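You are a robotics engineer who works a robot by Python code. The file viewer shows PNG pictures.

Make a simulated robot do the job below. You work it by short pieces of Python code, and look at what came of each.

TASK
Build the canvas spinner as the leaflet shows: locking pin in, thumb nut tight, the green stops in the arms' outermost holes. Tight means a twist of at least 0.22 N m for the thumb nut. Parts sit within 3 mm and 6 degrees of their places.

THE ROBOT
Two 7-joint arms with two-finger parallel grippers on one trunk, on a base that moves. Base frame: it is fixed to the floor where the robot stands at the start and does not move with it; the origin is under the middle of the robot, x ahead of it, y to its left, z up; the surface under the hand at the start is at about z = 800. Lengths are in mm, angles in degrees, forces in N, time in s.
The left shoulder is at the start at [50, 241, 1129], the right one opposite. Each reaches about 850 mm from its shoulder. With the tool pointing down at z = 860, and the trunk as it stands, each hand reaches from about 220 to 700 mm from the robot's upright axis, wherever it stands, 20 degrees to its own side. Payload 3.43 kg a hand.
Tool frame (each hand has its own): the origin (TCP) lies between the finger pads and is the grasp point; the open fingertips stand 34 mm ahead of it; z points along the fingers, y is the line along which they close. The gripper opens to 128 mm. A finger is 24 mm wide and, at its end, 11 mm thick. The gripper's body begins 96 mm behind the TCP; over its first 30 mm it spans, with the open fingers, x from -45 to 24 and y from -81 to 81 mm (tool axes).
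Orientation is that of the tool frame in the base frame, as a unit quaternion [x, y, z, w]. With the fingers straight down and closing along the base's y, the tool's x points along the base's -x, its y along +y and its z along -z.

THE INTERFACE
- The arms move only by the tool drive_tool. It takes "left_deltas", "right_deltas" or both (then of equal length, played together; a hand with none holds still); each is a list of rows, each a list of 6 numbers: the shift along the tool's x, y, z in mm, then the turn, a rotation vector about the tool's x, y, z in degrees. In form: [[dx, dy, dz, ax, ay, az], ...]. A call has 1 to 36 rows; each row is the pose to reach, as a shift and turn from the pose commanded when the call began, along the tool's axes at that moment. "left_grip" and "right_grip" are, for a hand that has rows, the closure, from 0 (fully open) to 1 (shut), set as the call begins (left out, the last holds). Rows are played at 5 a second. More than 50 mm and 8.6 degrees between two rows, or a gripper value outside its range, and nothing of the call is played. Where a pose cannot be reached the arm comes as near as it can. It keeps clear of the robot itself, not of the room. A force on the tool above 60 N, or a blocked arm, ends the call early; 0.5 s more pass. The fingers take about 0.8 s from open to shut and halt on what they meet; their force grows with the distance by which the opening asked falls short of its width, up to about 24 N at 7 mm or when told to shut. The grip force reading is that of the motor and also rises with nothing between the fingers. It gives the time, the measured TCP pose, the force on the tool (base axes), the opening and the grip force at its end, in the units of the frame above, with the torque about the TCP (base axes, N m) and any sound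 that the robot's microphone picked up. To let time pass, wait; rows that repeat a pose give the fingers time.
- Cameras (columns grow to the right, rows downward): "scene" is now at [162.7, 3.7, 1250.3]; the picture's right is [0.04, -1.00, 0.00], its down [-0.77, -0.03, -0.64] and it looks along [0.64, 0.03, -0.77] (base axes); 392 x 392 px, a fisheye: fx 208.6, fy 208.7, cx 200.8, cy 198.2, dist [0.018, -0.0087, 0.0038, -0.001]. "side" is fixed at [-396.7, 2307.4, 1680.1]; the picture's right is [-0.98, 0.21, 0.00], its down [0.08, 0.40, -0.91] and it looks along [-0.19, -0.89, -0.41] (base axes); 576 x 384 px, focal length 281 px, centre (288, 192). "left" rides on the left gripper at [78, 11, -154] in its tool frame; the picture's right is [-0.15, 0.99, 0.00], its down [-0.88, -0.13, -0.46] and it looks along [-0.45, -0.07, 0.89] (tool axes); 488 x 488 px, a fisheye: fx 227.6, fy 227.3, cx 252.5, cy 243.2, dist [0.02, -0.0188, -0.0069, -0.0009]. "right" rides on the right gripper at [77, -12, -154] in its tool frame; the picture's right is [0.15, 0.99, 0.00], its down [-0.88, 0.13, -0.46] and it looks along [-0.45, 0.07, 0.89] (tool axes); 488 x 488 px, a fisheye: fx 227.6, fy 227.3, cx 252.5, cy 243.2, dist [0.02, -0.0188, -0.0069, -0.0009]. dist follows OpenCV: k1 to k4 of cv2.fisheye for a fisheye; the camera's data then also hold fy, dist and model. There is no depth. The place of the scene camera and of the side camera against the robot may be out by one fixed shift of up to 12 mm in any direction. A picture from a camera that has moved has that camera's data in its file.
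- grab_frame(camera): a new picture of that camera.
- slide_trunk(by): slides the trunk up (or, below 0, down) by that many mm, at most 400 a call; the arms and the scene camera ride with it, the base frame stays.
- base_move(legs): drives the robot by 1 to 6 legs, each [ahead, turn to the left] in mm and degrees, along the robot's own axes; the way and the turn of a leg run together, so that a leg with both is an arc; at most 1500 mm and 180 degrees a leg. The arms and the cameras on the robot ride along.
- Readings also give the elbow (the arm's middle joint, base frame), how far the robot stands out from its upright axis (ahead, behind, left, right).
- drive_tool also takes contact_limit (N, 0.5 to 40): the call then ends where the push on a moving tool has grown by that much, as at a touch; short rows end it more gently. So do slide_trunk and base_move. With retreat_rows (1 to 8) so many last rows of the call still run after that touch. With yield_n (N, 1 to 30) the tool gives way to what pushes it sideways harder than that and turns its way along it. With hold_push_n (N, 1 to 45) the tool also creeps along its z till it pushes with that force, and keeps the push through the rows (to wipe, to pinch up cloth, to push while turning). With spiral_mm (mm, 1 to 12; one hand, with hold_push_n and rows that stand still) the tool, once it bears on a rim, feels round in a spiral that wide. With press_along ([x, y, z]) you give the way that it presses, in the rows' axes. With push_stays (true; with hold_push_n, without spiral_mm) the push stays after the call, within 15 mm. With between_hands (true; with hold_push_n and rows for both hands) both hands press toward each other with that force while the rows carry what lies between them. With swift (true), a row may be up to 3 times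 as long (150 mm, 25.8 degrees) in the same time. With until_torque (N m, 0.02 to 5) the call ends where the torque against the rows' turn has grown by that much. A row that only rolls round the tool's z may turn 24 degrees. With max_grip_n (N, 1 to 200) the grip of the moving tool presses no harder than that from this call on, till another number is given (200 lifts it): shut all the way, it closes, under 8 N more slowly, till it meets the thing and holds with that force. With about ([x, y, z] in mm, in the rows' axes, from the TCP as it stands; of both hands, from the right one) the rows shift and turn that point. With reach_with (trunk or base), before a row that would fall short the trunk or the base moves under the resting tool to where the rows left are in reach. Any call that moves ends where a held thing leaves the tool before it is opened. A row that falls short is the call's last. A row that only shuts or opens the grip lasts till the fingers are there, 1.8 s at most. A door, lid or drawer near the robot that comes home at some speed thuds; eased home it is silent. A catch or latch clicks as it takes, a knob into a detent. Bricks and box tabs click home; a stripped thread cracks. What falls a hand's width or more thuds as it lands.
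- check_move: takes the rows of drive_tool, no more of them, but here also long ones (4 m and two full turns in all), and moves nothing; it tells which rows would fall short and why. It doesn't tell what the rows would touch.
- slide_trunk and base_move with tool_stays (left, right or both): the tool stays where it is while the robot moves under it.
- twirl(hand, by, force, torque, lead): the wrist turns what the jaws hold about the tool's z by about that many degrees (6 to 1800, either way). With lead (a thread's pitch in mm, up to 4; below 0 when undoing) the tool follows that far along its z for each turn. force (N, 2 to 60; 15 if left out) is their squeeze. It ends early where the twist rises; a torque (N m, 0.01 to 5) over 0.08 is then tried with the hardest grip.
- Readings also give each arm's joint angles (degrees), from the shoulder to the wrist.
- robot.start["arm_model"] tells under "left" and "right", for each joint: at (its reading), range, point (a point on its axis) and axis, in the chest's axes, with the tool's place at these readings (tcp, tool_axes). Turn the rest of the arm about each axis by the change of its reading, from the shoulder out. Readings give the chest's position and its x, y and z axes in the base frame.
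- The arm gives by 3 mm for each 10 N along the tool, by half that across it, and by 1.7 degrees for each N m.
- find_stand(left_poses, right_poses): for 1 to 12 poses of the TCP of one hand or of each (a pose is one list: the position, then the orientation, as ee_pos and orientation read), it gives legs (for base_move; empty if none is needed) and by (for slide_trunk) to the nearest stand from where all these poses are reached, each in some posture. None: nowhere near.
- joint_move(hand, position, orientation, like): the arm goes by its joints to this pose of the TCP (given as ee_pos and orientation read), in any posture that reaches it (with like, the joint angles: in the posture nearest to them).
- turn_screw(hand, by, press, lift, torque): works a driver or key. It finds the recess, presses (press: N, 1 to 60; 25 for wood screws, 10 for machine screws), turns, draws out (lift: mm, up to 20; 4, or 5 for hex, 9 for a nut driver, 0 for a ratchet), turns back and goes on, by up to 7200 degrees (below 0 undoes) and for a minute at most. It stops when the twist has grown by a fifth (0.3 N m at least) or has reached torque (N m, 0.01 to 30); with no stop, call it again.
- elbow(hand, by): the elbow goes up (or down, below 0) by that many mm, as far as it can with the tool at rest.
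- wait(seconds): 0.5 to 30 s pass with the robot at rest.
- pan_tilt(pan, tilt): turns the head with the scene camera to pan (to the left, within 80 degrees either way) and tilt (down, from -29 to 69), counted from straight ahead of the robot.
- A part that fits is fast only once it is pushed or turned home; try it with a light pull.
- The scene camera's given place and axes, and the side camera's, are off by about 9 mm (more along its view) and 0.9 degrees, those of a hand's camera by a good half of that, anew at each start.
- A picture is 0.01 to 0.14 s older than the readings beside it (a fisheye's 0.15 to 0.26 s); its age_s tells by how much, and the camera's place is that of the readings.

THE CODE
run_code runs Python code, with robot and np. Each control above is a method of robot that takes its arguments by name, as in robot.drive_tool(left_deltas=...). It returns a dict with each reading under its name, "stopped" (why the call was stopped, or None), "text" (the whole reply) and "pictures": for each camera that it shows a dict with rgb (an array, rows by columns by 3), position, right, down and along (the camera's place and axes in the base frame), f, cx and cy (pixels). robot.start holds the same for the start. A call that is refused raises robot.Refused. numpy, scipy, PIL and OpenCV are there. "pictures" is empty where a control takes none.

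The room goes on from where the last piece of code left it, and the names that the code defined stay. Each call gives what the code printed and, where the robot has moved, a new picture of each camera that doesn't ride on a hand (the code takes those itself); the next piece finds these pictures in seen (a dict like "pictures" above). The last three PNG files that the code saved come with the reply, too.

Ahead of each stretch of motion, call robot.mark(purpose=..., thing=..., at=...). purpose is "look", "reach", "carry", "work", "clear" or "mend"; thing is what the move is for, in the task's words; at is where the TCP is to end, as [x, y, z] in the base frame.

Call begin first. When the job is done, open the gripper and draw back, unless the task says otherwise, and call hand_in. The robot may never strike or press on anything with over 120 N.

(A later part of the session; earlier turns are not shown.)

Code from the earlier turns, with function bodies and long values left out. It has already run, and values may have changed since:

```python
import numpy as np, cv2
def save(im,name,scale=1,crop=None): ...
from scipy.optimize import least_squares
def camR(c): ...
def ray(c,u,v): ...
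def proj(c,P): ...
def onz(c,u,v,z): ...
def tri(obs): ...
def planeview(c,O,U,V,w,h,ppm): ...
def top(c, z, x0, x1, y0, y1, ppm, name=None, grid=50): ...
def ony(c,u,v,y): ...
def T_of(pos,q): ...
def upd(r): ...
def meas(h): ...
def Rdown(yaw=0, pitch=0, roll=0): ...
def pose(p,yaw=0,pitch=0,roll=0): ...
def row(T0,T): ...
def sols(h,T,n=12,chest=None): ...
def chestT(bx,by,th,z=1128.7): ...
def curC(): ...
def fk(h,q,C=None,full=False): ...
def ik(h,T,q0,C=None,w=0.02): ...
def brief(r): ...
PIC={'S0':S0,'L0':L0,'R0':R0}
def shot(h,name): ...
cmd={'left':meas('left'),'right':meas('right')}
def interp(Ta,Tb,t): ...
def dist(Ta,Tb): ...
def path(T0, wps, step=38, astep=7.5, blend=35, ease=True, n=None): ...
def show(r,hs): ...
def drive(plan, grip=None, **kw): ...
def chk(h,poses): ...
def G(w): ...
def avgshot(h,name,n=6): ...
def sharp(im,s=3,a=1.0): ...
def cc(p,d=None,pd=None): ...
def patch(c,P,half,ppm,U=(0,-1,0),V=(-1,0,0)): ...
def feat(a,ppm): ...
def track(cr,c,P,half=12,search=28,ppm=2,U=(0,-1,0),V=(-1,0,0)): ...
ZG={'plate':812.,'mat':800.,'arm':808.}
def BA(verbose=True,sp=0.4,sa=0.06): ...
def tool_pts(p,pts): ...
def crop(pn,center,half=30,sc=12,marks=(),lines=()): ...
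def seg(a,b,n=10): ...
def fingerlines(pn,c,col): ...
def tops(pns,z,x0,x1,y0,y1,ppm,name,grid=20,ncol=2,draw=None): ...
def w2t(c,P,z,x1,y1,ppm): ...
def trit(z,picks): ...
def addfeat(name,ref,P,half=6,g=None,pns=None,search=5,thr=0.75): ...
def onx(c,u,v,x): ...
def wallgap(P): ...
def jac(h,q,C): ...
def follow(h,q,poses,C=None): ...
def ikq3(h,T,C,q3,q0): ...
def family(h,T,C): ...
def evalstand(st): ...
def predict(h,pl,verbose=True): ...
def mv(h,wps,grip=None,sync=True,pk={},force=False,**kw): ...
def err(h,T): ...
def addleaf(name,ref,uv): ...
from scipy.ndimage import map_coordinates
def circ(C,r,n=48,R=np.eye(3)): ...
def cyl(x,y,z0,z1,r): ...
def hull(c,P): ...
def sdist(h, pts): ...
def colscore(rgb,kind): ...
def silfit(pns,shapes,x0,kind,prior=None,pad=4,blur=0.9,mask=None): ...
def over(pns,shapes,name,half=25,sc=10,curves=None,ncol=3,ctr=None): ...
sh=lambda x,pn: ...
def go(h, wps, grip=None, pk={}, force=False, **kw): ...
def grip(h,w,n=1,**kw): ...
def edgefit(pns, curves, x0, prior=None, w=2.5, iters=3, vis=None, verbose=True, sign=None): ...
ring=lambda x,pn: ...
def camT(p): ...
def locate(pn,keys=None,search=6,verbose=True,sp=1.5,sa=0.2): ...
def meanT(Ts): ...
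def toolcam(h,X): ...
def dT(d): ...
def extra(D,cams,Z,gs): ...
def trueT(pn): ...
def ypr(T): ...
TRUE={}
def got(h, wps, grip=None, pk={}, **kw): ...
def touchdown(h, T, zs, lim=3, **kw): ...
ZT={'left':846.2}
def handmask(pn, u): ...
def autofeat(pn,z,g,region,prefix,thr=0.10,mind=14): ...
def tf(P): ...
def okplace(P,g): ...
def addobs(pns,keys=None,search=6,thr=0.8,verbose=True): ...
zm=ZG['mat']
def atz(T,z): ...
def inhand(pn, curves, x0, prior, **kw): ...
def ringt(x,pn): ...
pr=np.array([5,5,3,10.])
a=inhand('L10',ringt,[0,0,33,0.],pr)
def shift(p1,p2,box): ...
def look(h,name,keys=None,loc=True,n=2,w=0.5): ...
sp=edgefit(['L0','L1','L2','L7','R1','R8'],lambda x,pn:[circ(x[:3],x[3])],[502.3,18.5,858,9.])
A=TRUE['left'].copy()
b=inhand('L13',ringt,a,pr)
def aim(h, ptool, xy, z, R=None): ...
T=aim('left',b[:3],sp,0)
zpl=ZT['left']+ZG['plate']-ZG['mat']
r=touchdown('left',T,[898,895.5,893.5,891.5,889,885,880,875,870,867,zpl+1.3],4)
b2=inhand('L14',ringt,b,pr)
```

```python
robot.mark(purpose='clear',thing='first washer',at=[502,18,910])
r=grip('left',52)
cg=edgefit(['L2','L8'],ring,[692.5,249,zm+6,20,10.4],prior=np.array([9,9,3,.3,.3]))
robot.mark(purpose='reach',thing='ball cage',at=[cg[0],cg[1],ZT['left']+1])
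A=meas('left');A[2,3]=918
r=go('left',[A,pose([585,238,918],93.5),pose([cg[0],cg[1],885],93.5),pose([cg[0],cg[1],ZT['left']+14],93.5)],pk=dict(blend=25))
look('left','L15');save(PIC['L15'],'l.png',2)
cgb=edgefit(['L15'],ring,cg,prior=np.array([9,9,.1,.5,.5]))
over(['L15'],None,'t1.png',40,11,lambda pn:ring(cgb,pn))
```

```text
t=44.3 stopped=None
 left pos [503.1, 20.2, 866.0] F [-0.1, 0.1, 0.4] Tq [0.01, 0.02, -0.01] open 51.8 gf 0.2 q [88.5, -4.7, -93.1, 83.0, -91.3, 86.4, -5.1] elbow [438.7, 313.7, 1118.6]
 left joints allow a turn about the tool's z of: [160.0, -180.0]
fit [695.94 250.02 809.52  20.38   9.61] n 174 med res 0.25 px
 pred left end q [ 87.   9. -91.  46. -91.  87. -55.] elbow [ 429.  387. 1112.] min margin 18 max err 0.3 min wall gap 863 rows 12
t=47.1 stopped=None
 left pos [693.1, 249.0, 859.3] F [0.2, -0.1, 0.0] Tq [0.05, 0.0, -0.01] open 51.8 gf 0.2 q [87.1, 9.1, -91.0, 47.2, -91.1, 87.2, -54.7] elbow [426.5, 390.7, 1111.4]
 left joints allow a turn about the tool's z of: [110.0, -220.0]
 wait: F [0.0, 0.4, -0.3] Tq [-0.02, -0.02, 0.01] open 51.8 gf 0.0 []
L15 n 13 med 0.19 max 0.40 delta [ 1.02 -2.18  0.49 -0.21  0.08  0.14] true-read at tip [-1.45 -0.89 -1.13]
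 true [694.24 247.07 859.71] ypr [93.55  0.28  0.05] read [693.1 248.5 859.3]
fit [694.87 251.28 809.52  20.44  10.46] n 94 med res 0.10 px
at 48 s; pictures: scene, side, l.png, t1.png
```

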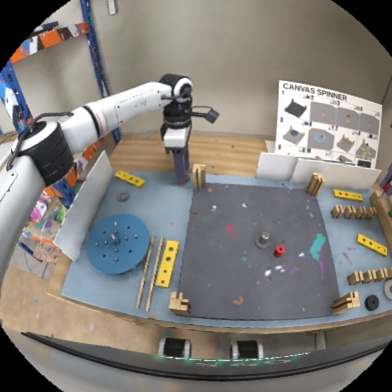

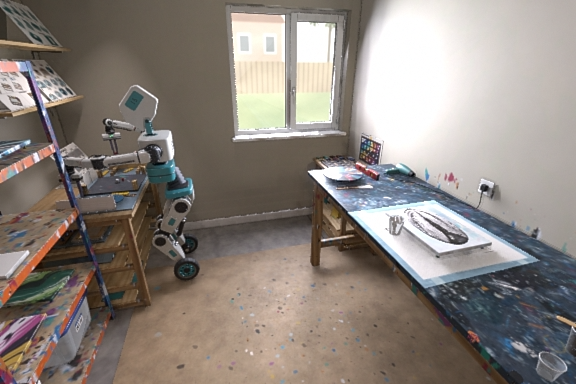

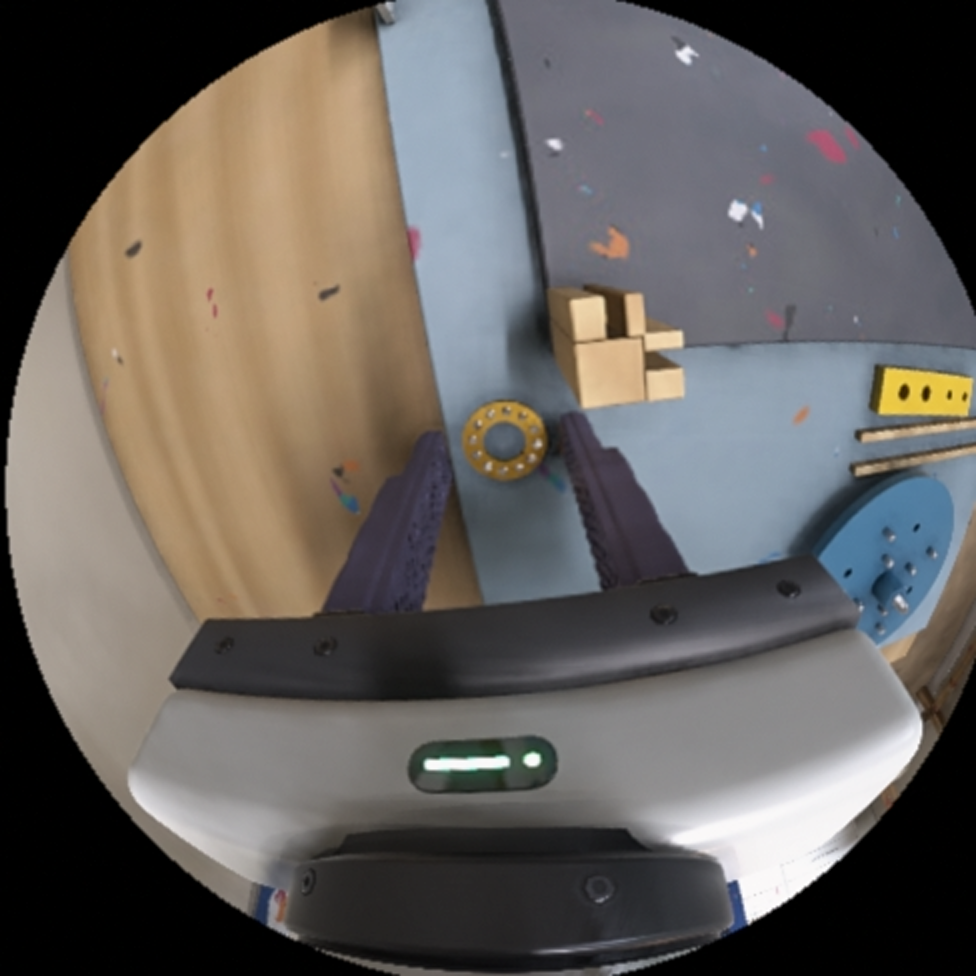

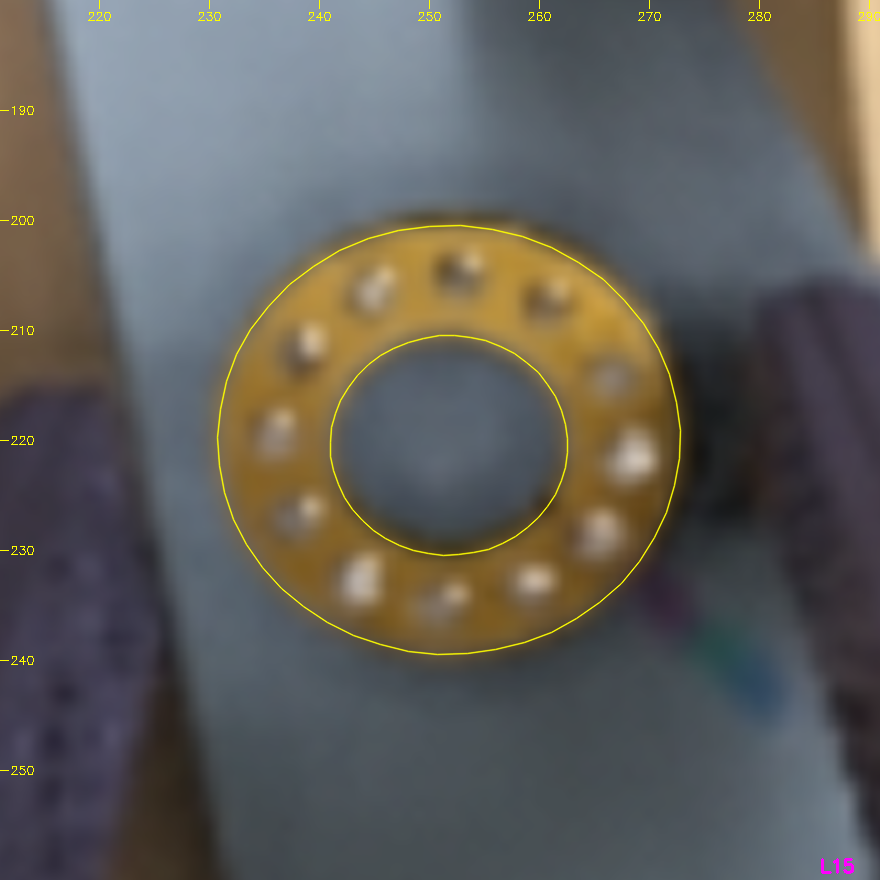

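```python
def pickflat(h,xy,yaw,zt,force=8,zs=(852,848.5),n=3):
    T=pose([xy[0],xy[1],0],yaw);cmd[h]=TRUE[h].copy()
    drive({h:[atz(T,z) for z in zs]+[atz(T,zt+0.6)]})
    r=robot.drive_tool(**{h+'_deltas':[[0]*6]*n},hold_push_n=3);upd(r);show(r,[h])
    r=robot.drive_tool(**{h+'_deltas':[[0]*6]*6,h+'_grip':1.0},max_grip_n=force,hold_push_n=2.5);upd(r);show(r,[h])
    return r
cgb=edgefit(['L15'],ring,[694.8,249.5,814,20,10.3],prior=np.array([9,9,3,.02,.3]))
r=pickflat('left',cgb,93.5,ZT['left'],zs=(853,849))
look('left','L16',w=0);a=inhand('L16',ringt,[0,0,31.5,0.],pr)
over(['L16t'],None,'t1.png',32,11,lambda pn:ringt(a,pn))
if 37<r['left_opening']<41:
    robot.mark(purpose='carry',thing='ball cage',at=[sp[0],sp[1],zpl+4])
    A=TRUE['left'].copy();A[2,3]=880
    r=got('left',[A,pose([610,240,888],93.5),pose([sp[0]+12,sp[1]+40,sp[2]+36.5+10],93.5),pose([sp[0],sp[1],sp[2]+36.5+4],93.5)],pk=dict(blend=20,step=32))
    look('left','L17');b=inhand('L17',ringt,a,pr)
    over(['L17'],None,'t2.png',40,11,lambda pn:[circ(sp[:3],sp[3])]+[tool_pts(PIC[pn],P) for P in ringt(b,pn)])
    print(tool_pts(PIC['L17'],[b[:3]]),sp)
```

```text
fit [694.74 249.54 813.9   20.    10.24] n 94 med res 0.10 px
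t=48.5 stopped=None
 left pos [696.2, 250.6, 846.8] F [0.0, -0.3, 0.3] Tq [0.0, 0.0, 0.0] open 51.8 gf 0.0 q [85.8, 9.3, -91.2, 46.6, -91.4, 85.6, -55.5] elbow [431.2, 390.2, 1104.0]
 left joints allow a turn about the tool's z of: [110.0, -220.0]
t=49.3 stopped=None
 left pos [696.7, 250.8, 846.0] F [-0.3, 0.0, 3.7] Tq [0.01, 0.13, -0.01] open 52.0 gf 0.1 q [85.8, 9.1, -91.2, 46.3, -91.4, 85.5, -55.6] elbow [428.9, 386.1, 1102.3]
 left joints allow a turn about the tool's z of: [110.0, -220.0]
t=51.9 stopped=None
 left pos [696.6, 250.7, 846.0] F [-0.1, 0.1, 1.9] Tq [-0.03, 0.04, -0.01] open 38.6 gf 6.9 q [85.8, 9.0, -91.3, 46.4, -91.5, 85.6, -55.4] elbow [431.1, 386.5, 1106.5]
 left joints allow a turn about the tool's z of: [110.0, -220.0]
L16 n 12 med 0.13 max 0.33 delta [ 0.95 -2.6  -1.04 -0.01  0.1   0.11] true-read at tip [-1.56 -2.64 -0.24]
 true [696.08 249.67 846.12] ypr [93.61 -0.07  0.05] read [696.6 250.7 846. ]
fit [ 0.21 -0.4  32.2  -0.07] n 86 med res 0.10 px
 pred left end q [ 91.  -5. -90.  82. -89.  91.  -6.] elbow [ 435.  312. 1132.] min margin 18 max err 0.3 min wall gap 860 rows 13
t=55.0 stopped=None
 left pos [501.2, 20.5, 898.5] F [0.6, 0.2, 0.9] Tq [0.0, 0.05, 0.01] open 38.6 gf 6.9 q [90.4, -4.4, -89.2, 83.4, -89.7, 90.4, -5.5] elbow [434.9, 317.4, 1129.5]
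 left joints allow a turn about the tool's z of: [160.0, -180.0]
 wait: F [-0.4, 1.1, -0.3] Tq [0.01, 0.02, 0.0] open 38.6 gf 6.9 []
L17 n 34 med 0.19 max 0.49 delta [ 0.29 -1.12 -1.1   0.1   0.08  0.09] true-read at tip [-0.75 -1.77  0.35]
 true [501.85  19.65 898.87] ypr [93.12 -0.51  0.02] read [501.2  20.2 898.3]
fit [ 0.27 -0.31 31.96  1.29] n 88 med res 0.17 px
[[502.17  19.11 866.91]] [502.14  18.49 858.15   8.95]
at 55 s; pictures: scene, side, t1.png, t2.png
```

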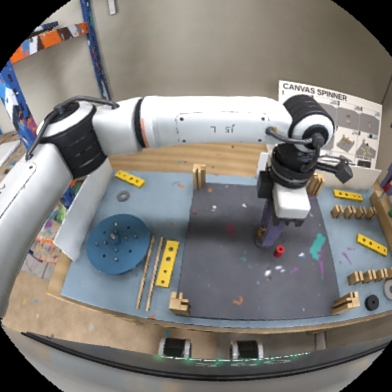

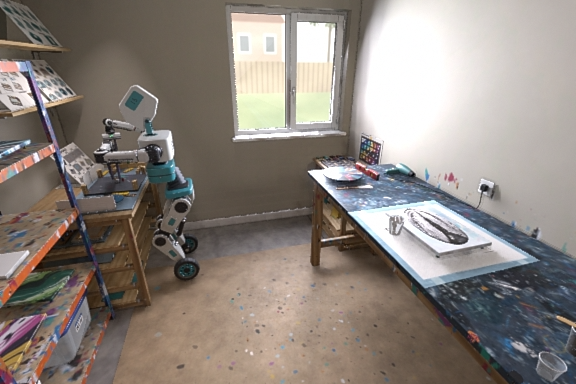

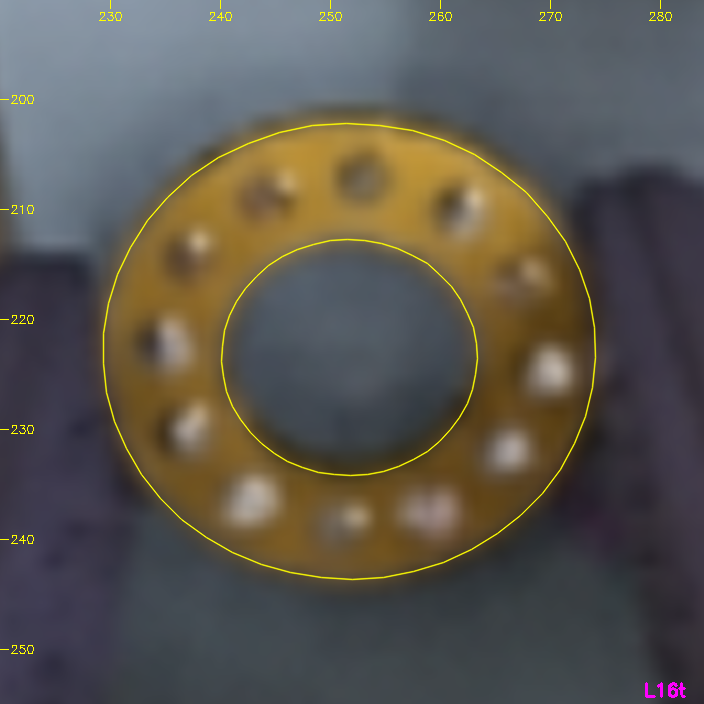

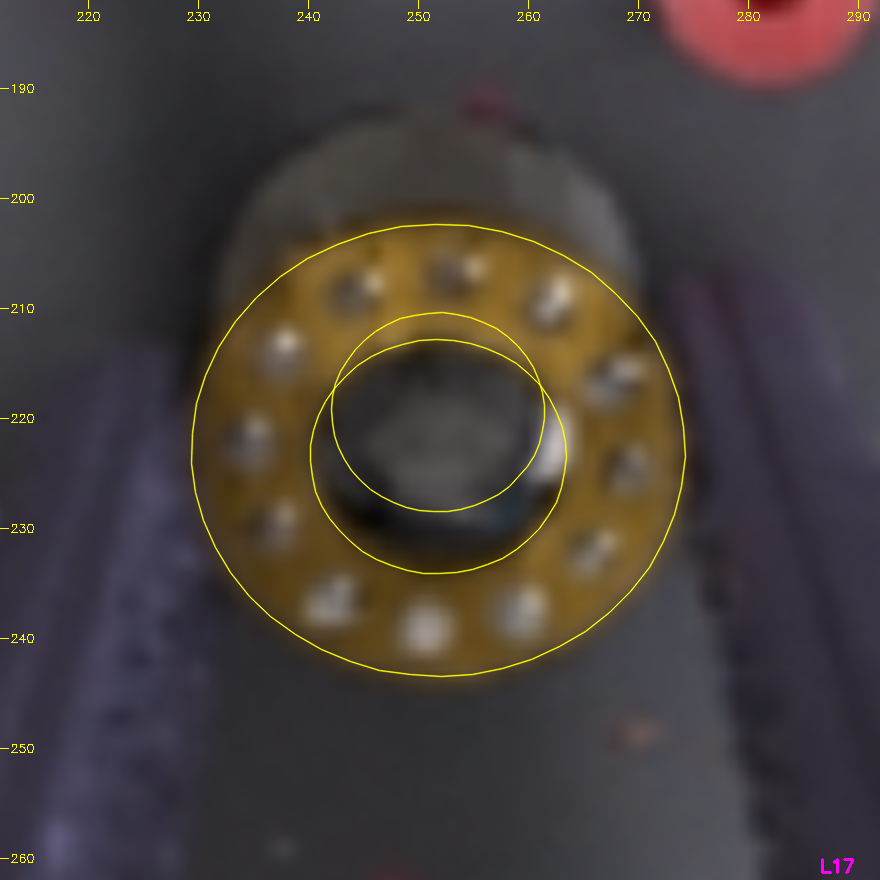

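```python
T=aim('left',b[:3],sp,0);print(T[:3,3])
r=touchdown('left',T,[897.5,895.5,893.5,891.5,889,885,880,875,871.5,zpl+4.6],4)
look('left','L18',w=0);b2=inhand('L18',ringt,b,pr)
if r['left_ee_pos'][2]<872 and abs(b2[2]-b[2])<2:
    robot.mark(purpose='clear',thing='ball cage',at=[502,18,915])
    r=grip('left',52)
    w2=edgefit(['L2','L3'],ring,[599,412.6,zm+4,20,10.35],prior=np.array([9,9,.3,.1,.1]))
    robot.mark(purpose='reach',thing='second washer',at=[w2[0],w2[1],ZT['left']])
    A=meas('left');A[2,3]=918
    r=go('left',[A,pose([580,340,915],93.5),pose([w2[0],w2[1],885],93.5),pose([w2[0],w2[1],ZT['left']+12],93.5)],pk=dict(blend=25))
    look('left','L19');save(PIC['L19'],'l.png',2)
    w2b=edgefit(['L19'],ring,w2,prior=np.array([9,9,3,.02,.3]))
    over(['L18','L19'],None,'t1.png',32,11,lambda pn:ring(w2b,pn) if pn=='L19' else [tool_pts(PIC[pn],P) for P in ringt(b2,pn)])
```

```text
[501.81  19.03   0.  ]
t=57.9 stopped=None
 left pos [500.5, 20.8, 868.2] F [3.4, -0.3, -0.1] Tq [0.02, -0.09, -0.03] open 38.6 gf 6.8 q [87.7, -4.4, -91.7, 83.5, -92.3, 87.6, -5.3] elbow [436.1, 316.6, 1114.3]
 left joints allow a turn about the tool's z of: [160.0, -180.0]
L18 n 28 med 0.24 max 0.54 delta [-0.01 -1.08 -0.5   0.08  0.09  0.17] true-read at tip [-0.49 -1.43 -0.14]
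 true [501.45  19.24 869.28] ypr [93.17 -0.52 -0.14] read [500.5  20.8 868.2]
fit [ 0.56 -0.43 31.59  0.68] n 73 med res 0.18 px
t=58.7 stopped=None
 left pos [499.8, 19.6, 867.2] F [0.5, 0.4, 0.4] Tq [0.0, -0.02, 0.04] open 51.7 gf 0.0 q [87.7, -4.9, -91.9, 83.0, -92.2, 87.9, -5.3] elbow [435.8, 315.5, 1116.1]
 left joints allow a turn about the tool's z of: [160.0, -180.0]
fit [596.3  407.43 821.12  19.1    9.79] n 178 med res 0.12 px
 pred left end q [ 86.  45. -90.  84. -93.  87. -53.] elbow [ 334.  554. 1110.] min margin 18 max err 0.2 min wall gap 862 rows 14
t=61.9 stopped=None
 left pos [597.0, 406.4, 856.6] F [-0.5, 0.7, -0.1] Tq [-0.02, -0.06, -0.01] open 51.7 gf 0.1 q [86.3, 44.7, -90.6, 83.8, -92.0, 86.5, -53.6] elbow [336.2, 553.5, 1110.7]
 left joints allow a turn about the tool's z of: [110.0, -220.0]
 wait: F [-0.1, -0.3, -0.6] Tq [0.04, -0.01, -0.03] open 51.7 gf 0.0 []
L19 n 1 med 0.02 max 0.02 delta [ 0.02 -0.53 -0.66  0.06  0.01 -0.01] true-read at tip [-0.13 -0.96  0.27]
 true [597.4  406.27 856.95] ypr [93.68 -0.11  0.13] read [596.8 406.1 856.8]
fit [599.84 411.01 821.22  19.1   10.04] n 103 med res 0.10 px
at 62 s; pictures: scene, side, l.png, t1.png
```

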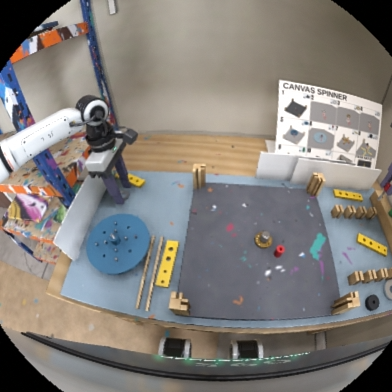

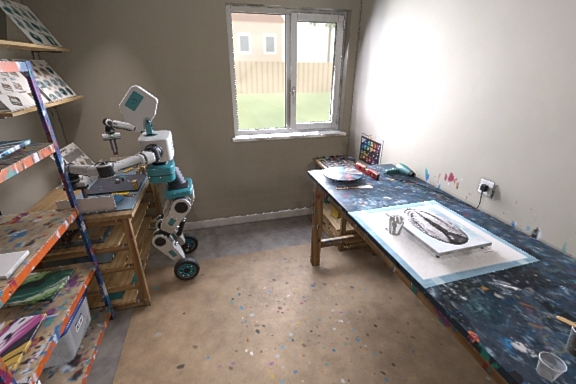

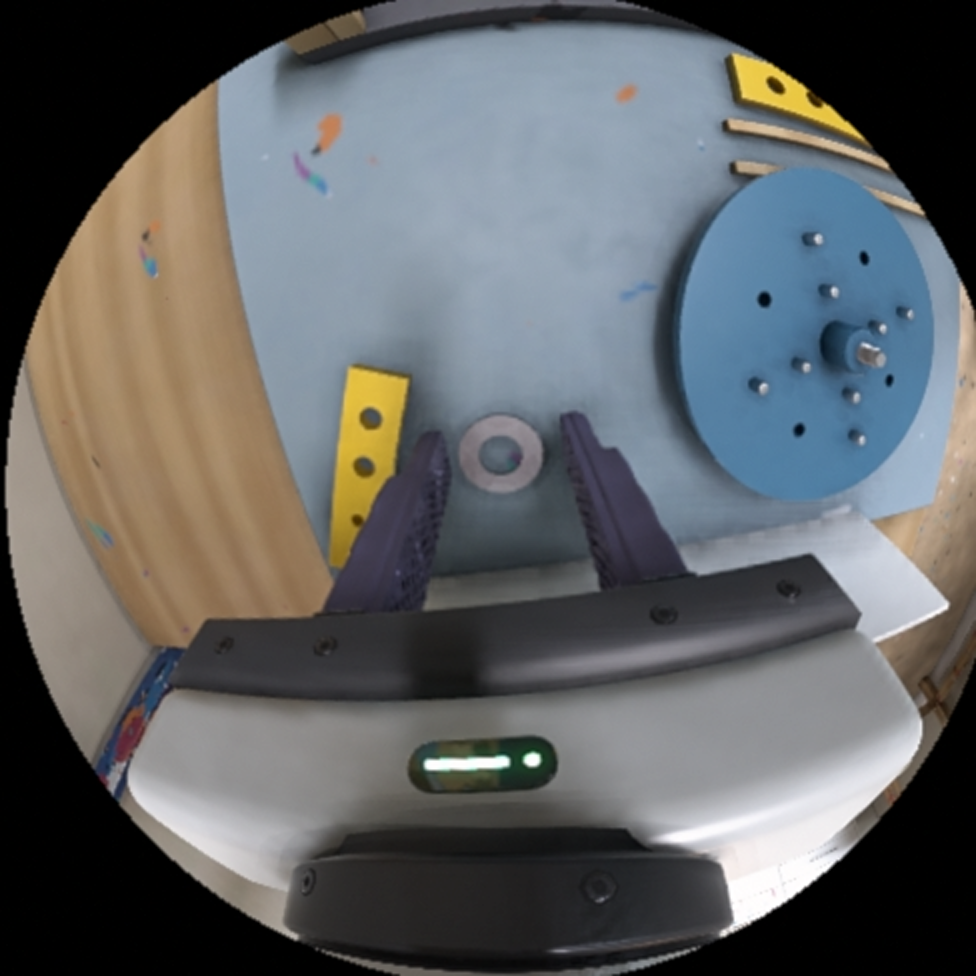

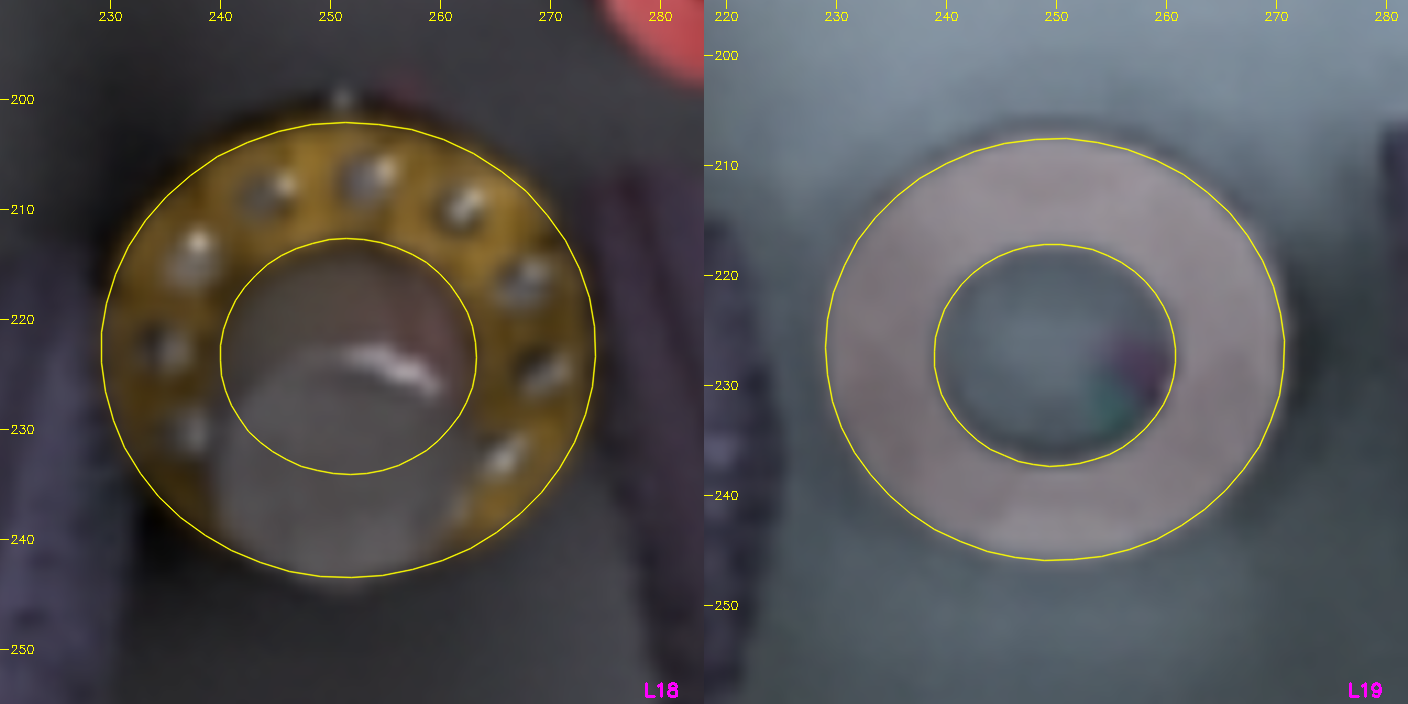

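```python
def rob(r,s=1.5): return np.sign(r)*s*np.sqrt(np.log1p((r/s)**2))
def edgefit(pns,curves,x0,prior=None,w=2.5,iters=3,vis=None,verbose=True,gmin=5,chan=None):
    x=np.array(x0,float);x0=x.copy()
    ims={pn:cv2.GaussianBlur(PIC[pn]['rgb'].astype(np.float32),(0,0),0.5) for pn in pns};cs={pn:cc(pn) for pn in pns}
    if chan: ims={pn:chan(ims[pn])[...,None] for pn in pns}
    for it in range(iters):
        D=[]
        for pn in pns:
            for ci,P in enumerate(curves(x,pn)):
                u=proj(cs[pn],P);t=np.gradient(u,axis=0);t/=np.linalg.norm(t,axis=1)[:,None]+1e-9;nr=np.c_[-t[:,1],t[:,0]]
                ss=np.arange(-w-1,w+1.01,0.25);Q=u[:,None,:]+ss[None,:,None]*nr[:,None,:]
                I=np.stack([map_coordinates(ims[pn][...,k],[Q[...,1],Q[...,0]],order=3,mode='nearest',prefilter=False) for k in range(ims[pn].shape[2])],-1)
                g=np.linalg.norm(I[:,4:]-I[:,:-4],axis=-1);s2=ss[2:-2]
                j=np.clip(g.argmax(1),1,g.shape[1]-2);i=np.arange(len(u));a,b,c_=g[i,j-1],g[i,j],g[i,j+1]
                ok=(b>=a)&(b>=c_)&(b>gmin);off=s2[j]+0.25*0.5*(a-c_)/np.minimum(a-2*b+c_,-1e-6)
                if vis: ok&=vis(pn,u,ci)
                D.append((pn,ci,ok,u+off[:,None]*nr,nr,np.minimum(b/(4*gmin),1)))
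        def f(x):
            r=[];cv={pn:curves(x,pn) for pn in pns}
            for pn,ci,ok,tg,nr,wt in D: r.append(rob((((proj(cs[pn],cv[pn][ci])-tg)*nr).sum(1)*wt)[ok]/0.25))
            if prior is not None: r.append((x-x0)/prior)
            return np.concatenate(r)
        s=least_squares(f,x,x_scale='jac');x=s.x;w=max(1.5,w*0.7)
    if verbose: print('fit',x,'n',len(s.fun),'med res %.2f px'%(np.median(np.abs(s.fun))*.25))
    return x
w2b=edgefit(['L19'],ring,[600,414,zm+3.6,20,10.4],prior=np.array([9,9,.02,.5,.5]))
r=pickflat('left',w2b,93.5,ZT['left'],zs=(852,848.5))
look('left','L20',w=0);a=inhand('L20',ringt,[0,0,32.3,0.],pr)
over(['L20t'],None,'t1.png',32,11,lambda pn:ringt(a,pn))
if 37<r['left_opening']<41:
    robot.mark(purpose='carry',thing='second washer',at=[sp[0],sp[1],zpl+9])
    A=TRUE['left'].copy();A[2,3]=880
    r=got('left',[A,pose([560,240,890],93.5),pose([sp[0]+12,sp[1]+40,sp[2]+36.5+10],93.5),pose([sp[0],sp[1],sp[2]+36.5+4],93.5)],pk=dict(blend=20,step=34))
    look('left','L21');b=inhand('L21',ringt,a,pr)
    over(['L21'],None,'t2.png',40,11,lambda pn:[circ(sp[:3],sp[3])]+[tool_pts(PIC[pn],P) for P in ringt(b,pn)])
    print(tool_pts(PIC['L21'],[b[:3]]),sp)
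```

```text
fit [600.16 414.41 813.21  19.9   10.47] n 103 med res 0.10 px
 [left off target by 4.3 mm 0.3 deg]
t=63.3 stopped=None
 left pos [598.8, 418.3, 845.7] F [0.4, 0.6, 1.0] Tq [0.03, 0.0, -0.01] open 51.7 gf 0.0 q [85.3, 45.1, -90.8, 82.6, -92.5, 85.5, -55.2] elbow [332.3, 555.6, 1107.7]
 left joints allow a turn about the tool's z of: [110.0, -220.0]
t=64.1 stopped=None
 left pos [598.4, 416.2, 846.4] F [0.0, 0.6, 4.1] Tq [0.06, -0.09, 0.02] open 51.6 gf 0.0 q [85.2, 45.1, -90.9, 82.6, -92.7, 85.3, -55.1] elbow [332.3, 555.6, 1107.7]
 left joints allow a turn about the tool's z of: [110.0, -220.0]
t=66.7 stopped=None
 left pos [598.3, 415.9, 846.4] F [0.6, -0.4, 3.7] Tq [-0.04, 0.04, -0.02] open 38.6 gf 7.0 q [85.3, 45.0, -90.9, 82.7, -92.8, 85.4, -55.0] elbow [333.0, 556.6, 1104.1]
 left joints allow a turn about the tool's z of: [110.0, -220.0]
L20 n 3 med 0.17 max 0.20 delta [ 0.44 -1.29  1.06  0.05  0.09 -0.09] true-read at tip [-0.78 -0.76 -1.59]
 true [598.8  415.09 844.91] ypr [93.77 -0.09  0.04] read [598.3 415.9 846.4]
fit [ 1.37 -0.46 32.7   0.25] n 102 med res 0.14 px
 pred left end q [ 90.  -5. -89.  83. -90.  91.  -5.] elbow [ 437.  312. 1129.] min margin 18 max err 0.2 min wall gap 860 rows 15
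t=70.1 stopped=None
 left pos [499.8, 20.6, 899.4] F [0.0, 0.1, -0.1] Tq [-0.01, -0.03, 0.01] open 38.6 gf 6.8 q [90.4, -4.6, -88.8, 83.5, -89.8, 91.0, -5.2] elbow [435.9, 314.7, 1127.8]
 left joints allow a turn about the tool's z of: [160.0, -170.0]
 wait: F [-0.1, -0.3, -1.0] Tq [0.01, 0.02, -0.01] open 38.6 gf 6.6 []
L21 n 36 med 0.19 max 0.72 delta [ 0.6  -1.31  0.45  0.11  0.09  0.15] true-read at tip [-1.07 -1.23 -1.13]
 true [500.6   19.91 899.9 ] ypr [93.2  -0.3  -0.07] read [499.7  20.6 899.8]
fit [ 1.3  -0.23 33.5  -0.82] n 93 med res 0.18 px
[[500.96  18.45 866.41]] [502.14  18.49 858.15   8.95]
at 71 s; pictures: scene, side, t1.png, t2.png
```

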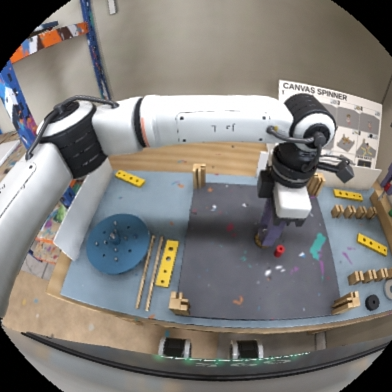

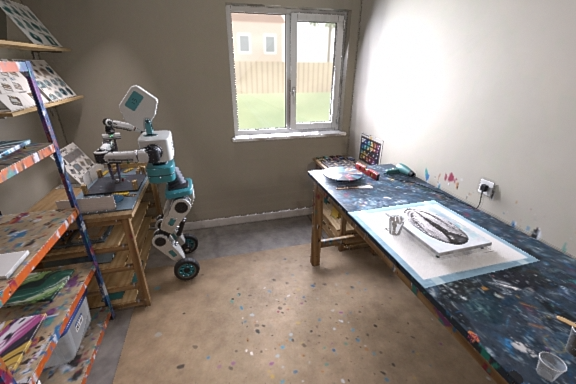

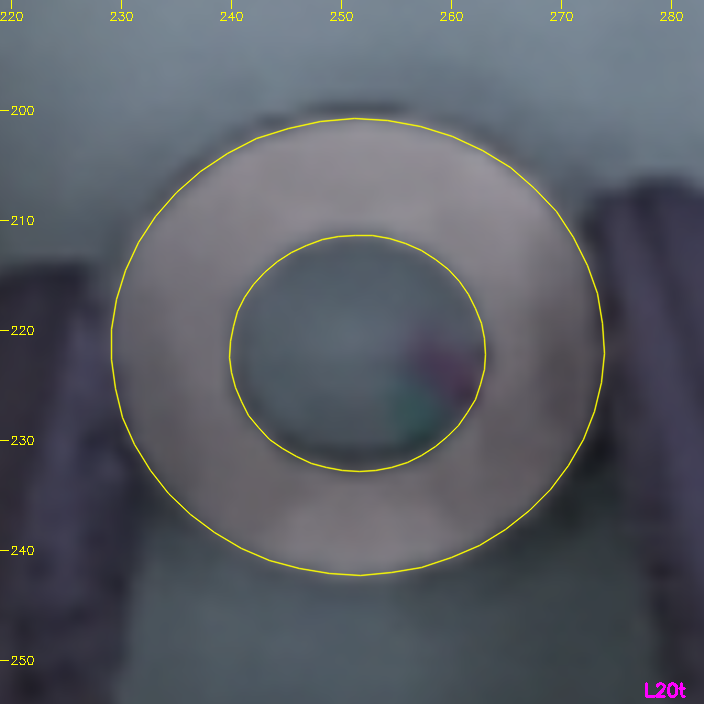

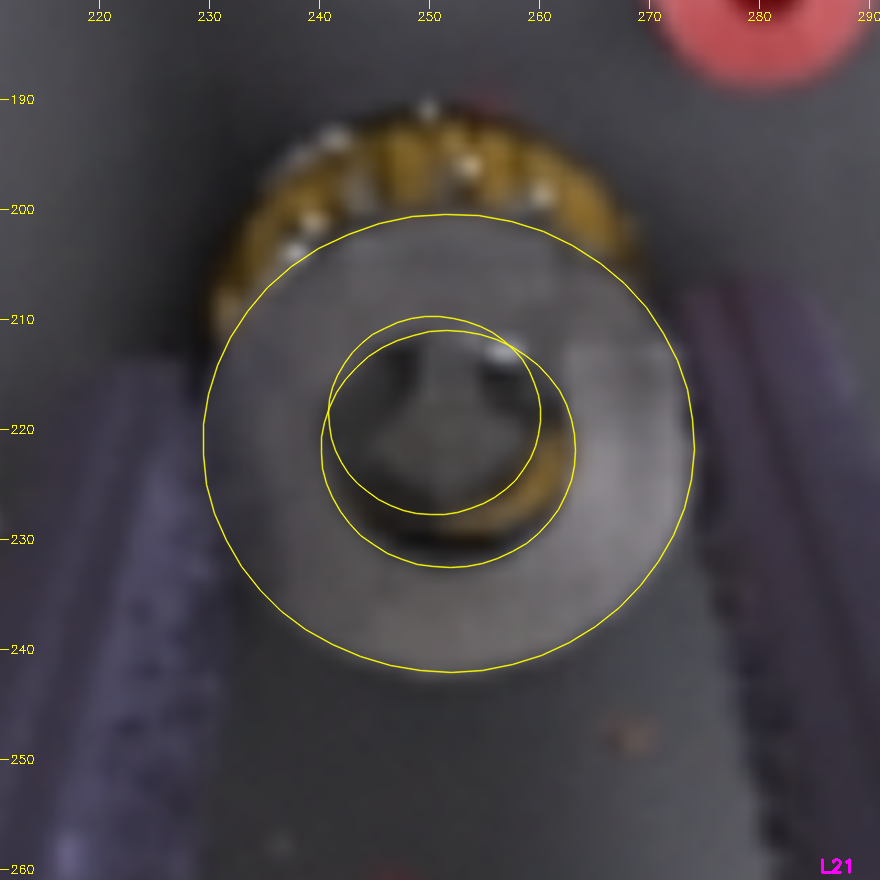

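```python
T=aim('left',b[:3],sp,0);print(T[:3,3])
r=touchdown('left',T,[898,895.5,893.5,891.5,889,885,880,877,875.5,zpl+10.3],4)
look('left','L22',w=0);b2=inhand('L22',ringt,b,pr)
if r['left_ee_pos'][2]<878 and abs(b2[2]-b[2])<2.5:
    robot.mark(purpose='clear',thing='second washer',at=[502,18,915])
    r=grip('left',52)
over(['L22'],None,'t1.png',32,11,lambda pn:[tool_pts(PIC[pn],P) for P in ringt(b2,pn)])
def hubpts(x,r,a0): return [np.array([x[0]+r*np.cos(a),x[1]+r*np.sin(a),0]) for a in np.radians(x[3]+a0+90*np.arange(4))]
def hubcurves(x,pn): return [circ(x[:3],x[4],96)]+[circ(P+[0,0,x[2]],x[6],16) for P in hubpts(x,x[5],0)]
vm=lambda pn,u,ci:handmask(pn,u)
hb=edgefit(['L2','L3','L1'],hubcurves,[442.3,356.5,837,68.6,80,45,3.2],vis=vm)
def hubtop(x,pn,zb=852,zp=846,zs=872):
    return [circ([x[0],x[1],zb],10.5),circ([x[0],x[1],x[2]],10.5),circ([x[0],x[1],zs],4)]+[circ(P+[0,0,zp],3,16) for r_ in(25,50) for P in hubpts(x,r_,45)]
over(['L3','L19'],None,'t2.png',50,7,lambda pn:hubcurves(hb,pn)+hubtop(hb,pn),ctr=hb[:3])
```

```text
[501.79  19.94   0.  ]
t=73.0 stopped=None
 left pos [501.9, 21.0, 874.2] F [0.2, 0.9, 0.2] Tq [0.04, 0.0, 0.01] open 38.6 gf 6.9 q [88.2, -4.5, -91.0, 83.2, -91.8, 88.7, -5.4] elbow [436.7, 312.7, 1115.6]
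 left joints allow a turn about the tool's z of: [160.0, -180.0]
L22 n 28 med 0.18 max 0.53 delta [ 0.81 -1.75  0.66  0.09  0.16  0.03] true-read at tip [-1.52 -1.41 -1.5 ]
 true [501.73  19.74 874.26] ypr [93.18 -0.26 -0.08] read [501.9  21.  874.2]
fit [ 2.   -0.32 31.28 -0.18] n 75 med res 0.22 px
t=73.8 stopped=None
 left pos [501.9, 21.1, 874.2] F [0.1, 0.7, -0.3] Tq [0.0, 0.0, 0.01] open 51.6 gf 0.0 q [88.1, -4.5, -91.0, 83.2, -91.9, 88.7, -5.4] elbow [436.7, 312.7, 1115.6]
 left joints allow a turn about the tool's z of: [160.0, -180.0]
fit [441.92 357.07 837.4   68.75  81.71  45.91   3.09] n 435 med res 0.09 px
at 74 s; pictures: scene, side, t1.png, t2.png
```

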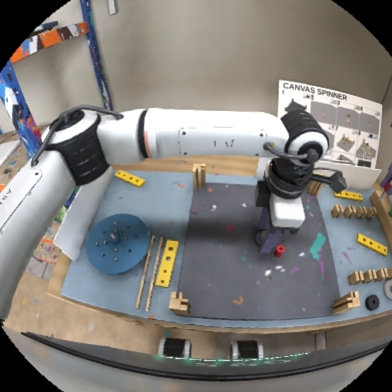

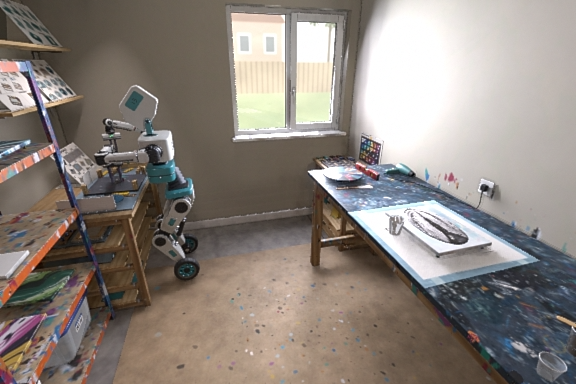

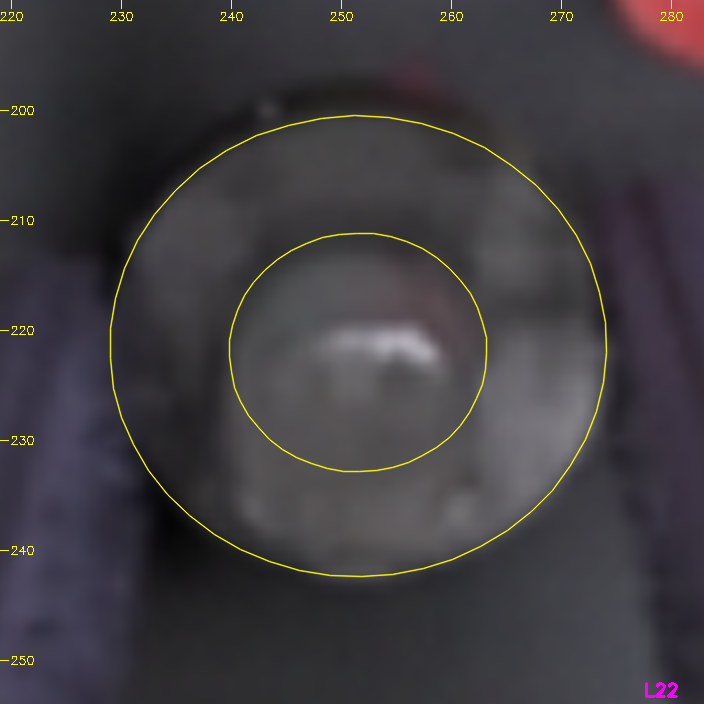

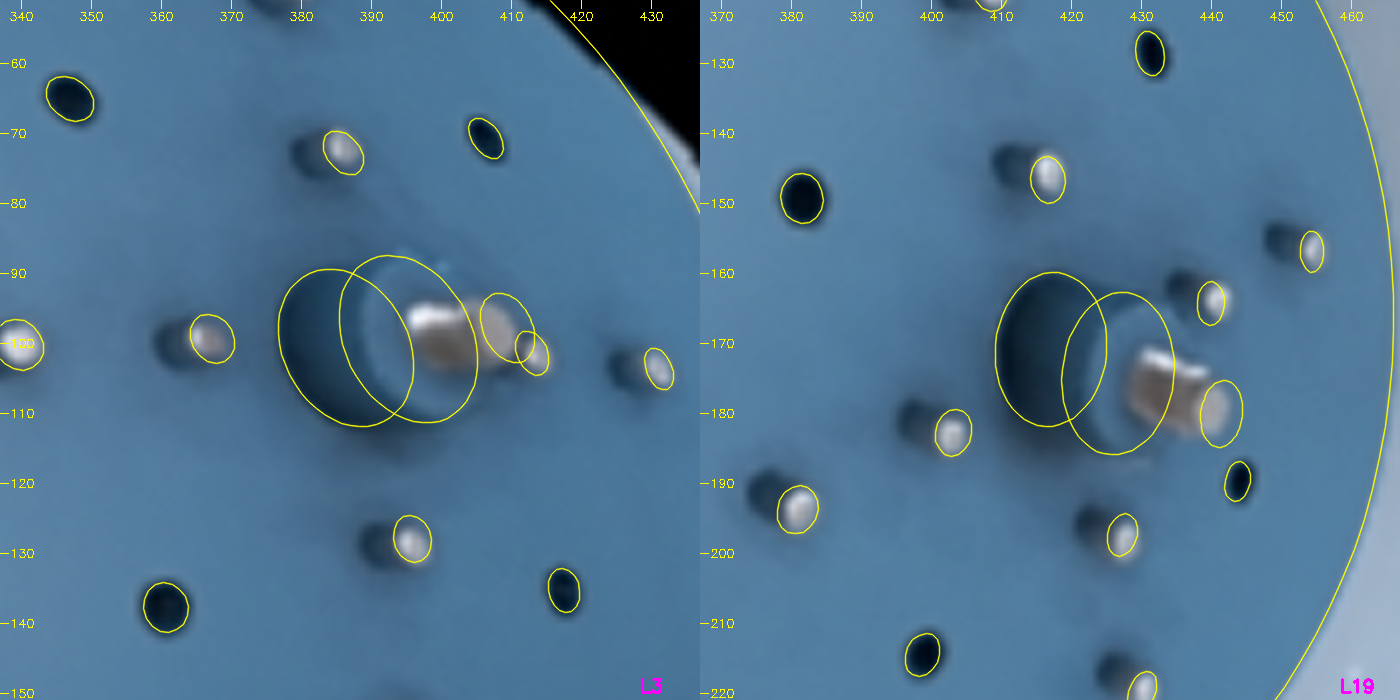

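```python
robot.mark(purpose='reach',thing='turntable',at=[hb[0],hb[1],876])
A=meas('left');A[2,3]=915
cmd['left']=meas('left')
pl=path(cmd['left'],[A,pose([hb[0]+3,hb[1]-15,925],hb[3]),pose([hb[0],hb[1],898],hb[3])],blend=22)
predict('left',pl)
# fingers narrow only once they are above the spindle
k=3
drive({'left':pl[:k]});drive({'left':pl[k:]},{'left':G(27)})
look('left','L23');save(PIC['L23'],'l.png',2)
hb2=edgefit(['L23'],hubcurves,hb,prior=np.array([5,5,.02,3,1,.5,.3]),vis=vm)
over(['L23'],None,'t2.png',70,7,lambda pn:hubcurves(hb2,pn)+hubtop(hb2,pn,855,846,870),ctr=hb[:3])
```

```text
pred left end q [ 88.  60. -86. 125. -90.  92. -53.] elbow [ 268.  602. 1122.] min margin 19 max err 0.0 min wall gap 865 rows 12
t=74.9 stopped=None
 left pos [492.7, 77.0, 916.5] F [0.5, 0.2, 0.1] Tq [0.02, 0.02, 0.0] open 51.6 gf 0.0 q [91.9, 5.9, -87.1, 94.6, -87.9, 92.7, -8.9] elbow [432.5, 370.1, 1137.1]
 left joints allow a turn about the tool's z of: [160.0, -180.0]
t=77.0 stopped=None
 left pos [440.8, 354.8, 900.6] F [0.1, 0.1, -0.4] Tq [0.02, -0.01, 0.01] open 26.7 gf 0.1 q [87.3, 59.8, -85.5, 125.1, -90.0, 92.8, -52.1] elbow [268.0, 597.9, 1124.7]
 left joints allow a turn about the tool's z of: [120.0, -220.0]
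 wait: F [-0.4, -0.2, -0.3] Tq [-0.01, 0.02, 0.01] open 26.7 gf 0.2 []
L23 n 15 med 0.10 max 0.54 delta [ 0.75 -2.    0.66  0.21 -0.02  0.06] true-read at tip [-1.67 -1.53 -1.78]
 true [440.96 354.91 900.12] ypr [69.03  0.28  0.17] read [440.7 354.5 900.9]
fit [442.02 357.09 837.4   68.63  81.8   45.85   3.22] n 141 med res 0.08 px
at 77 s; pictures: scene, side, l.png, t2.png
```

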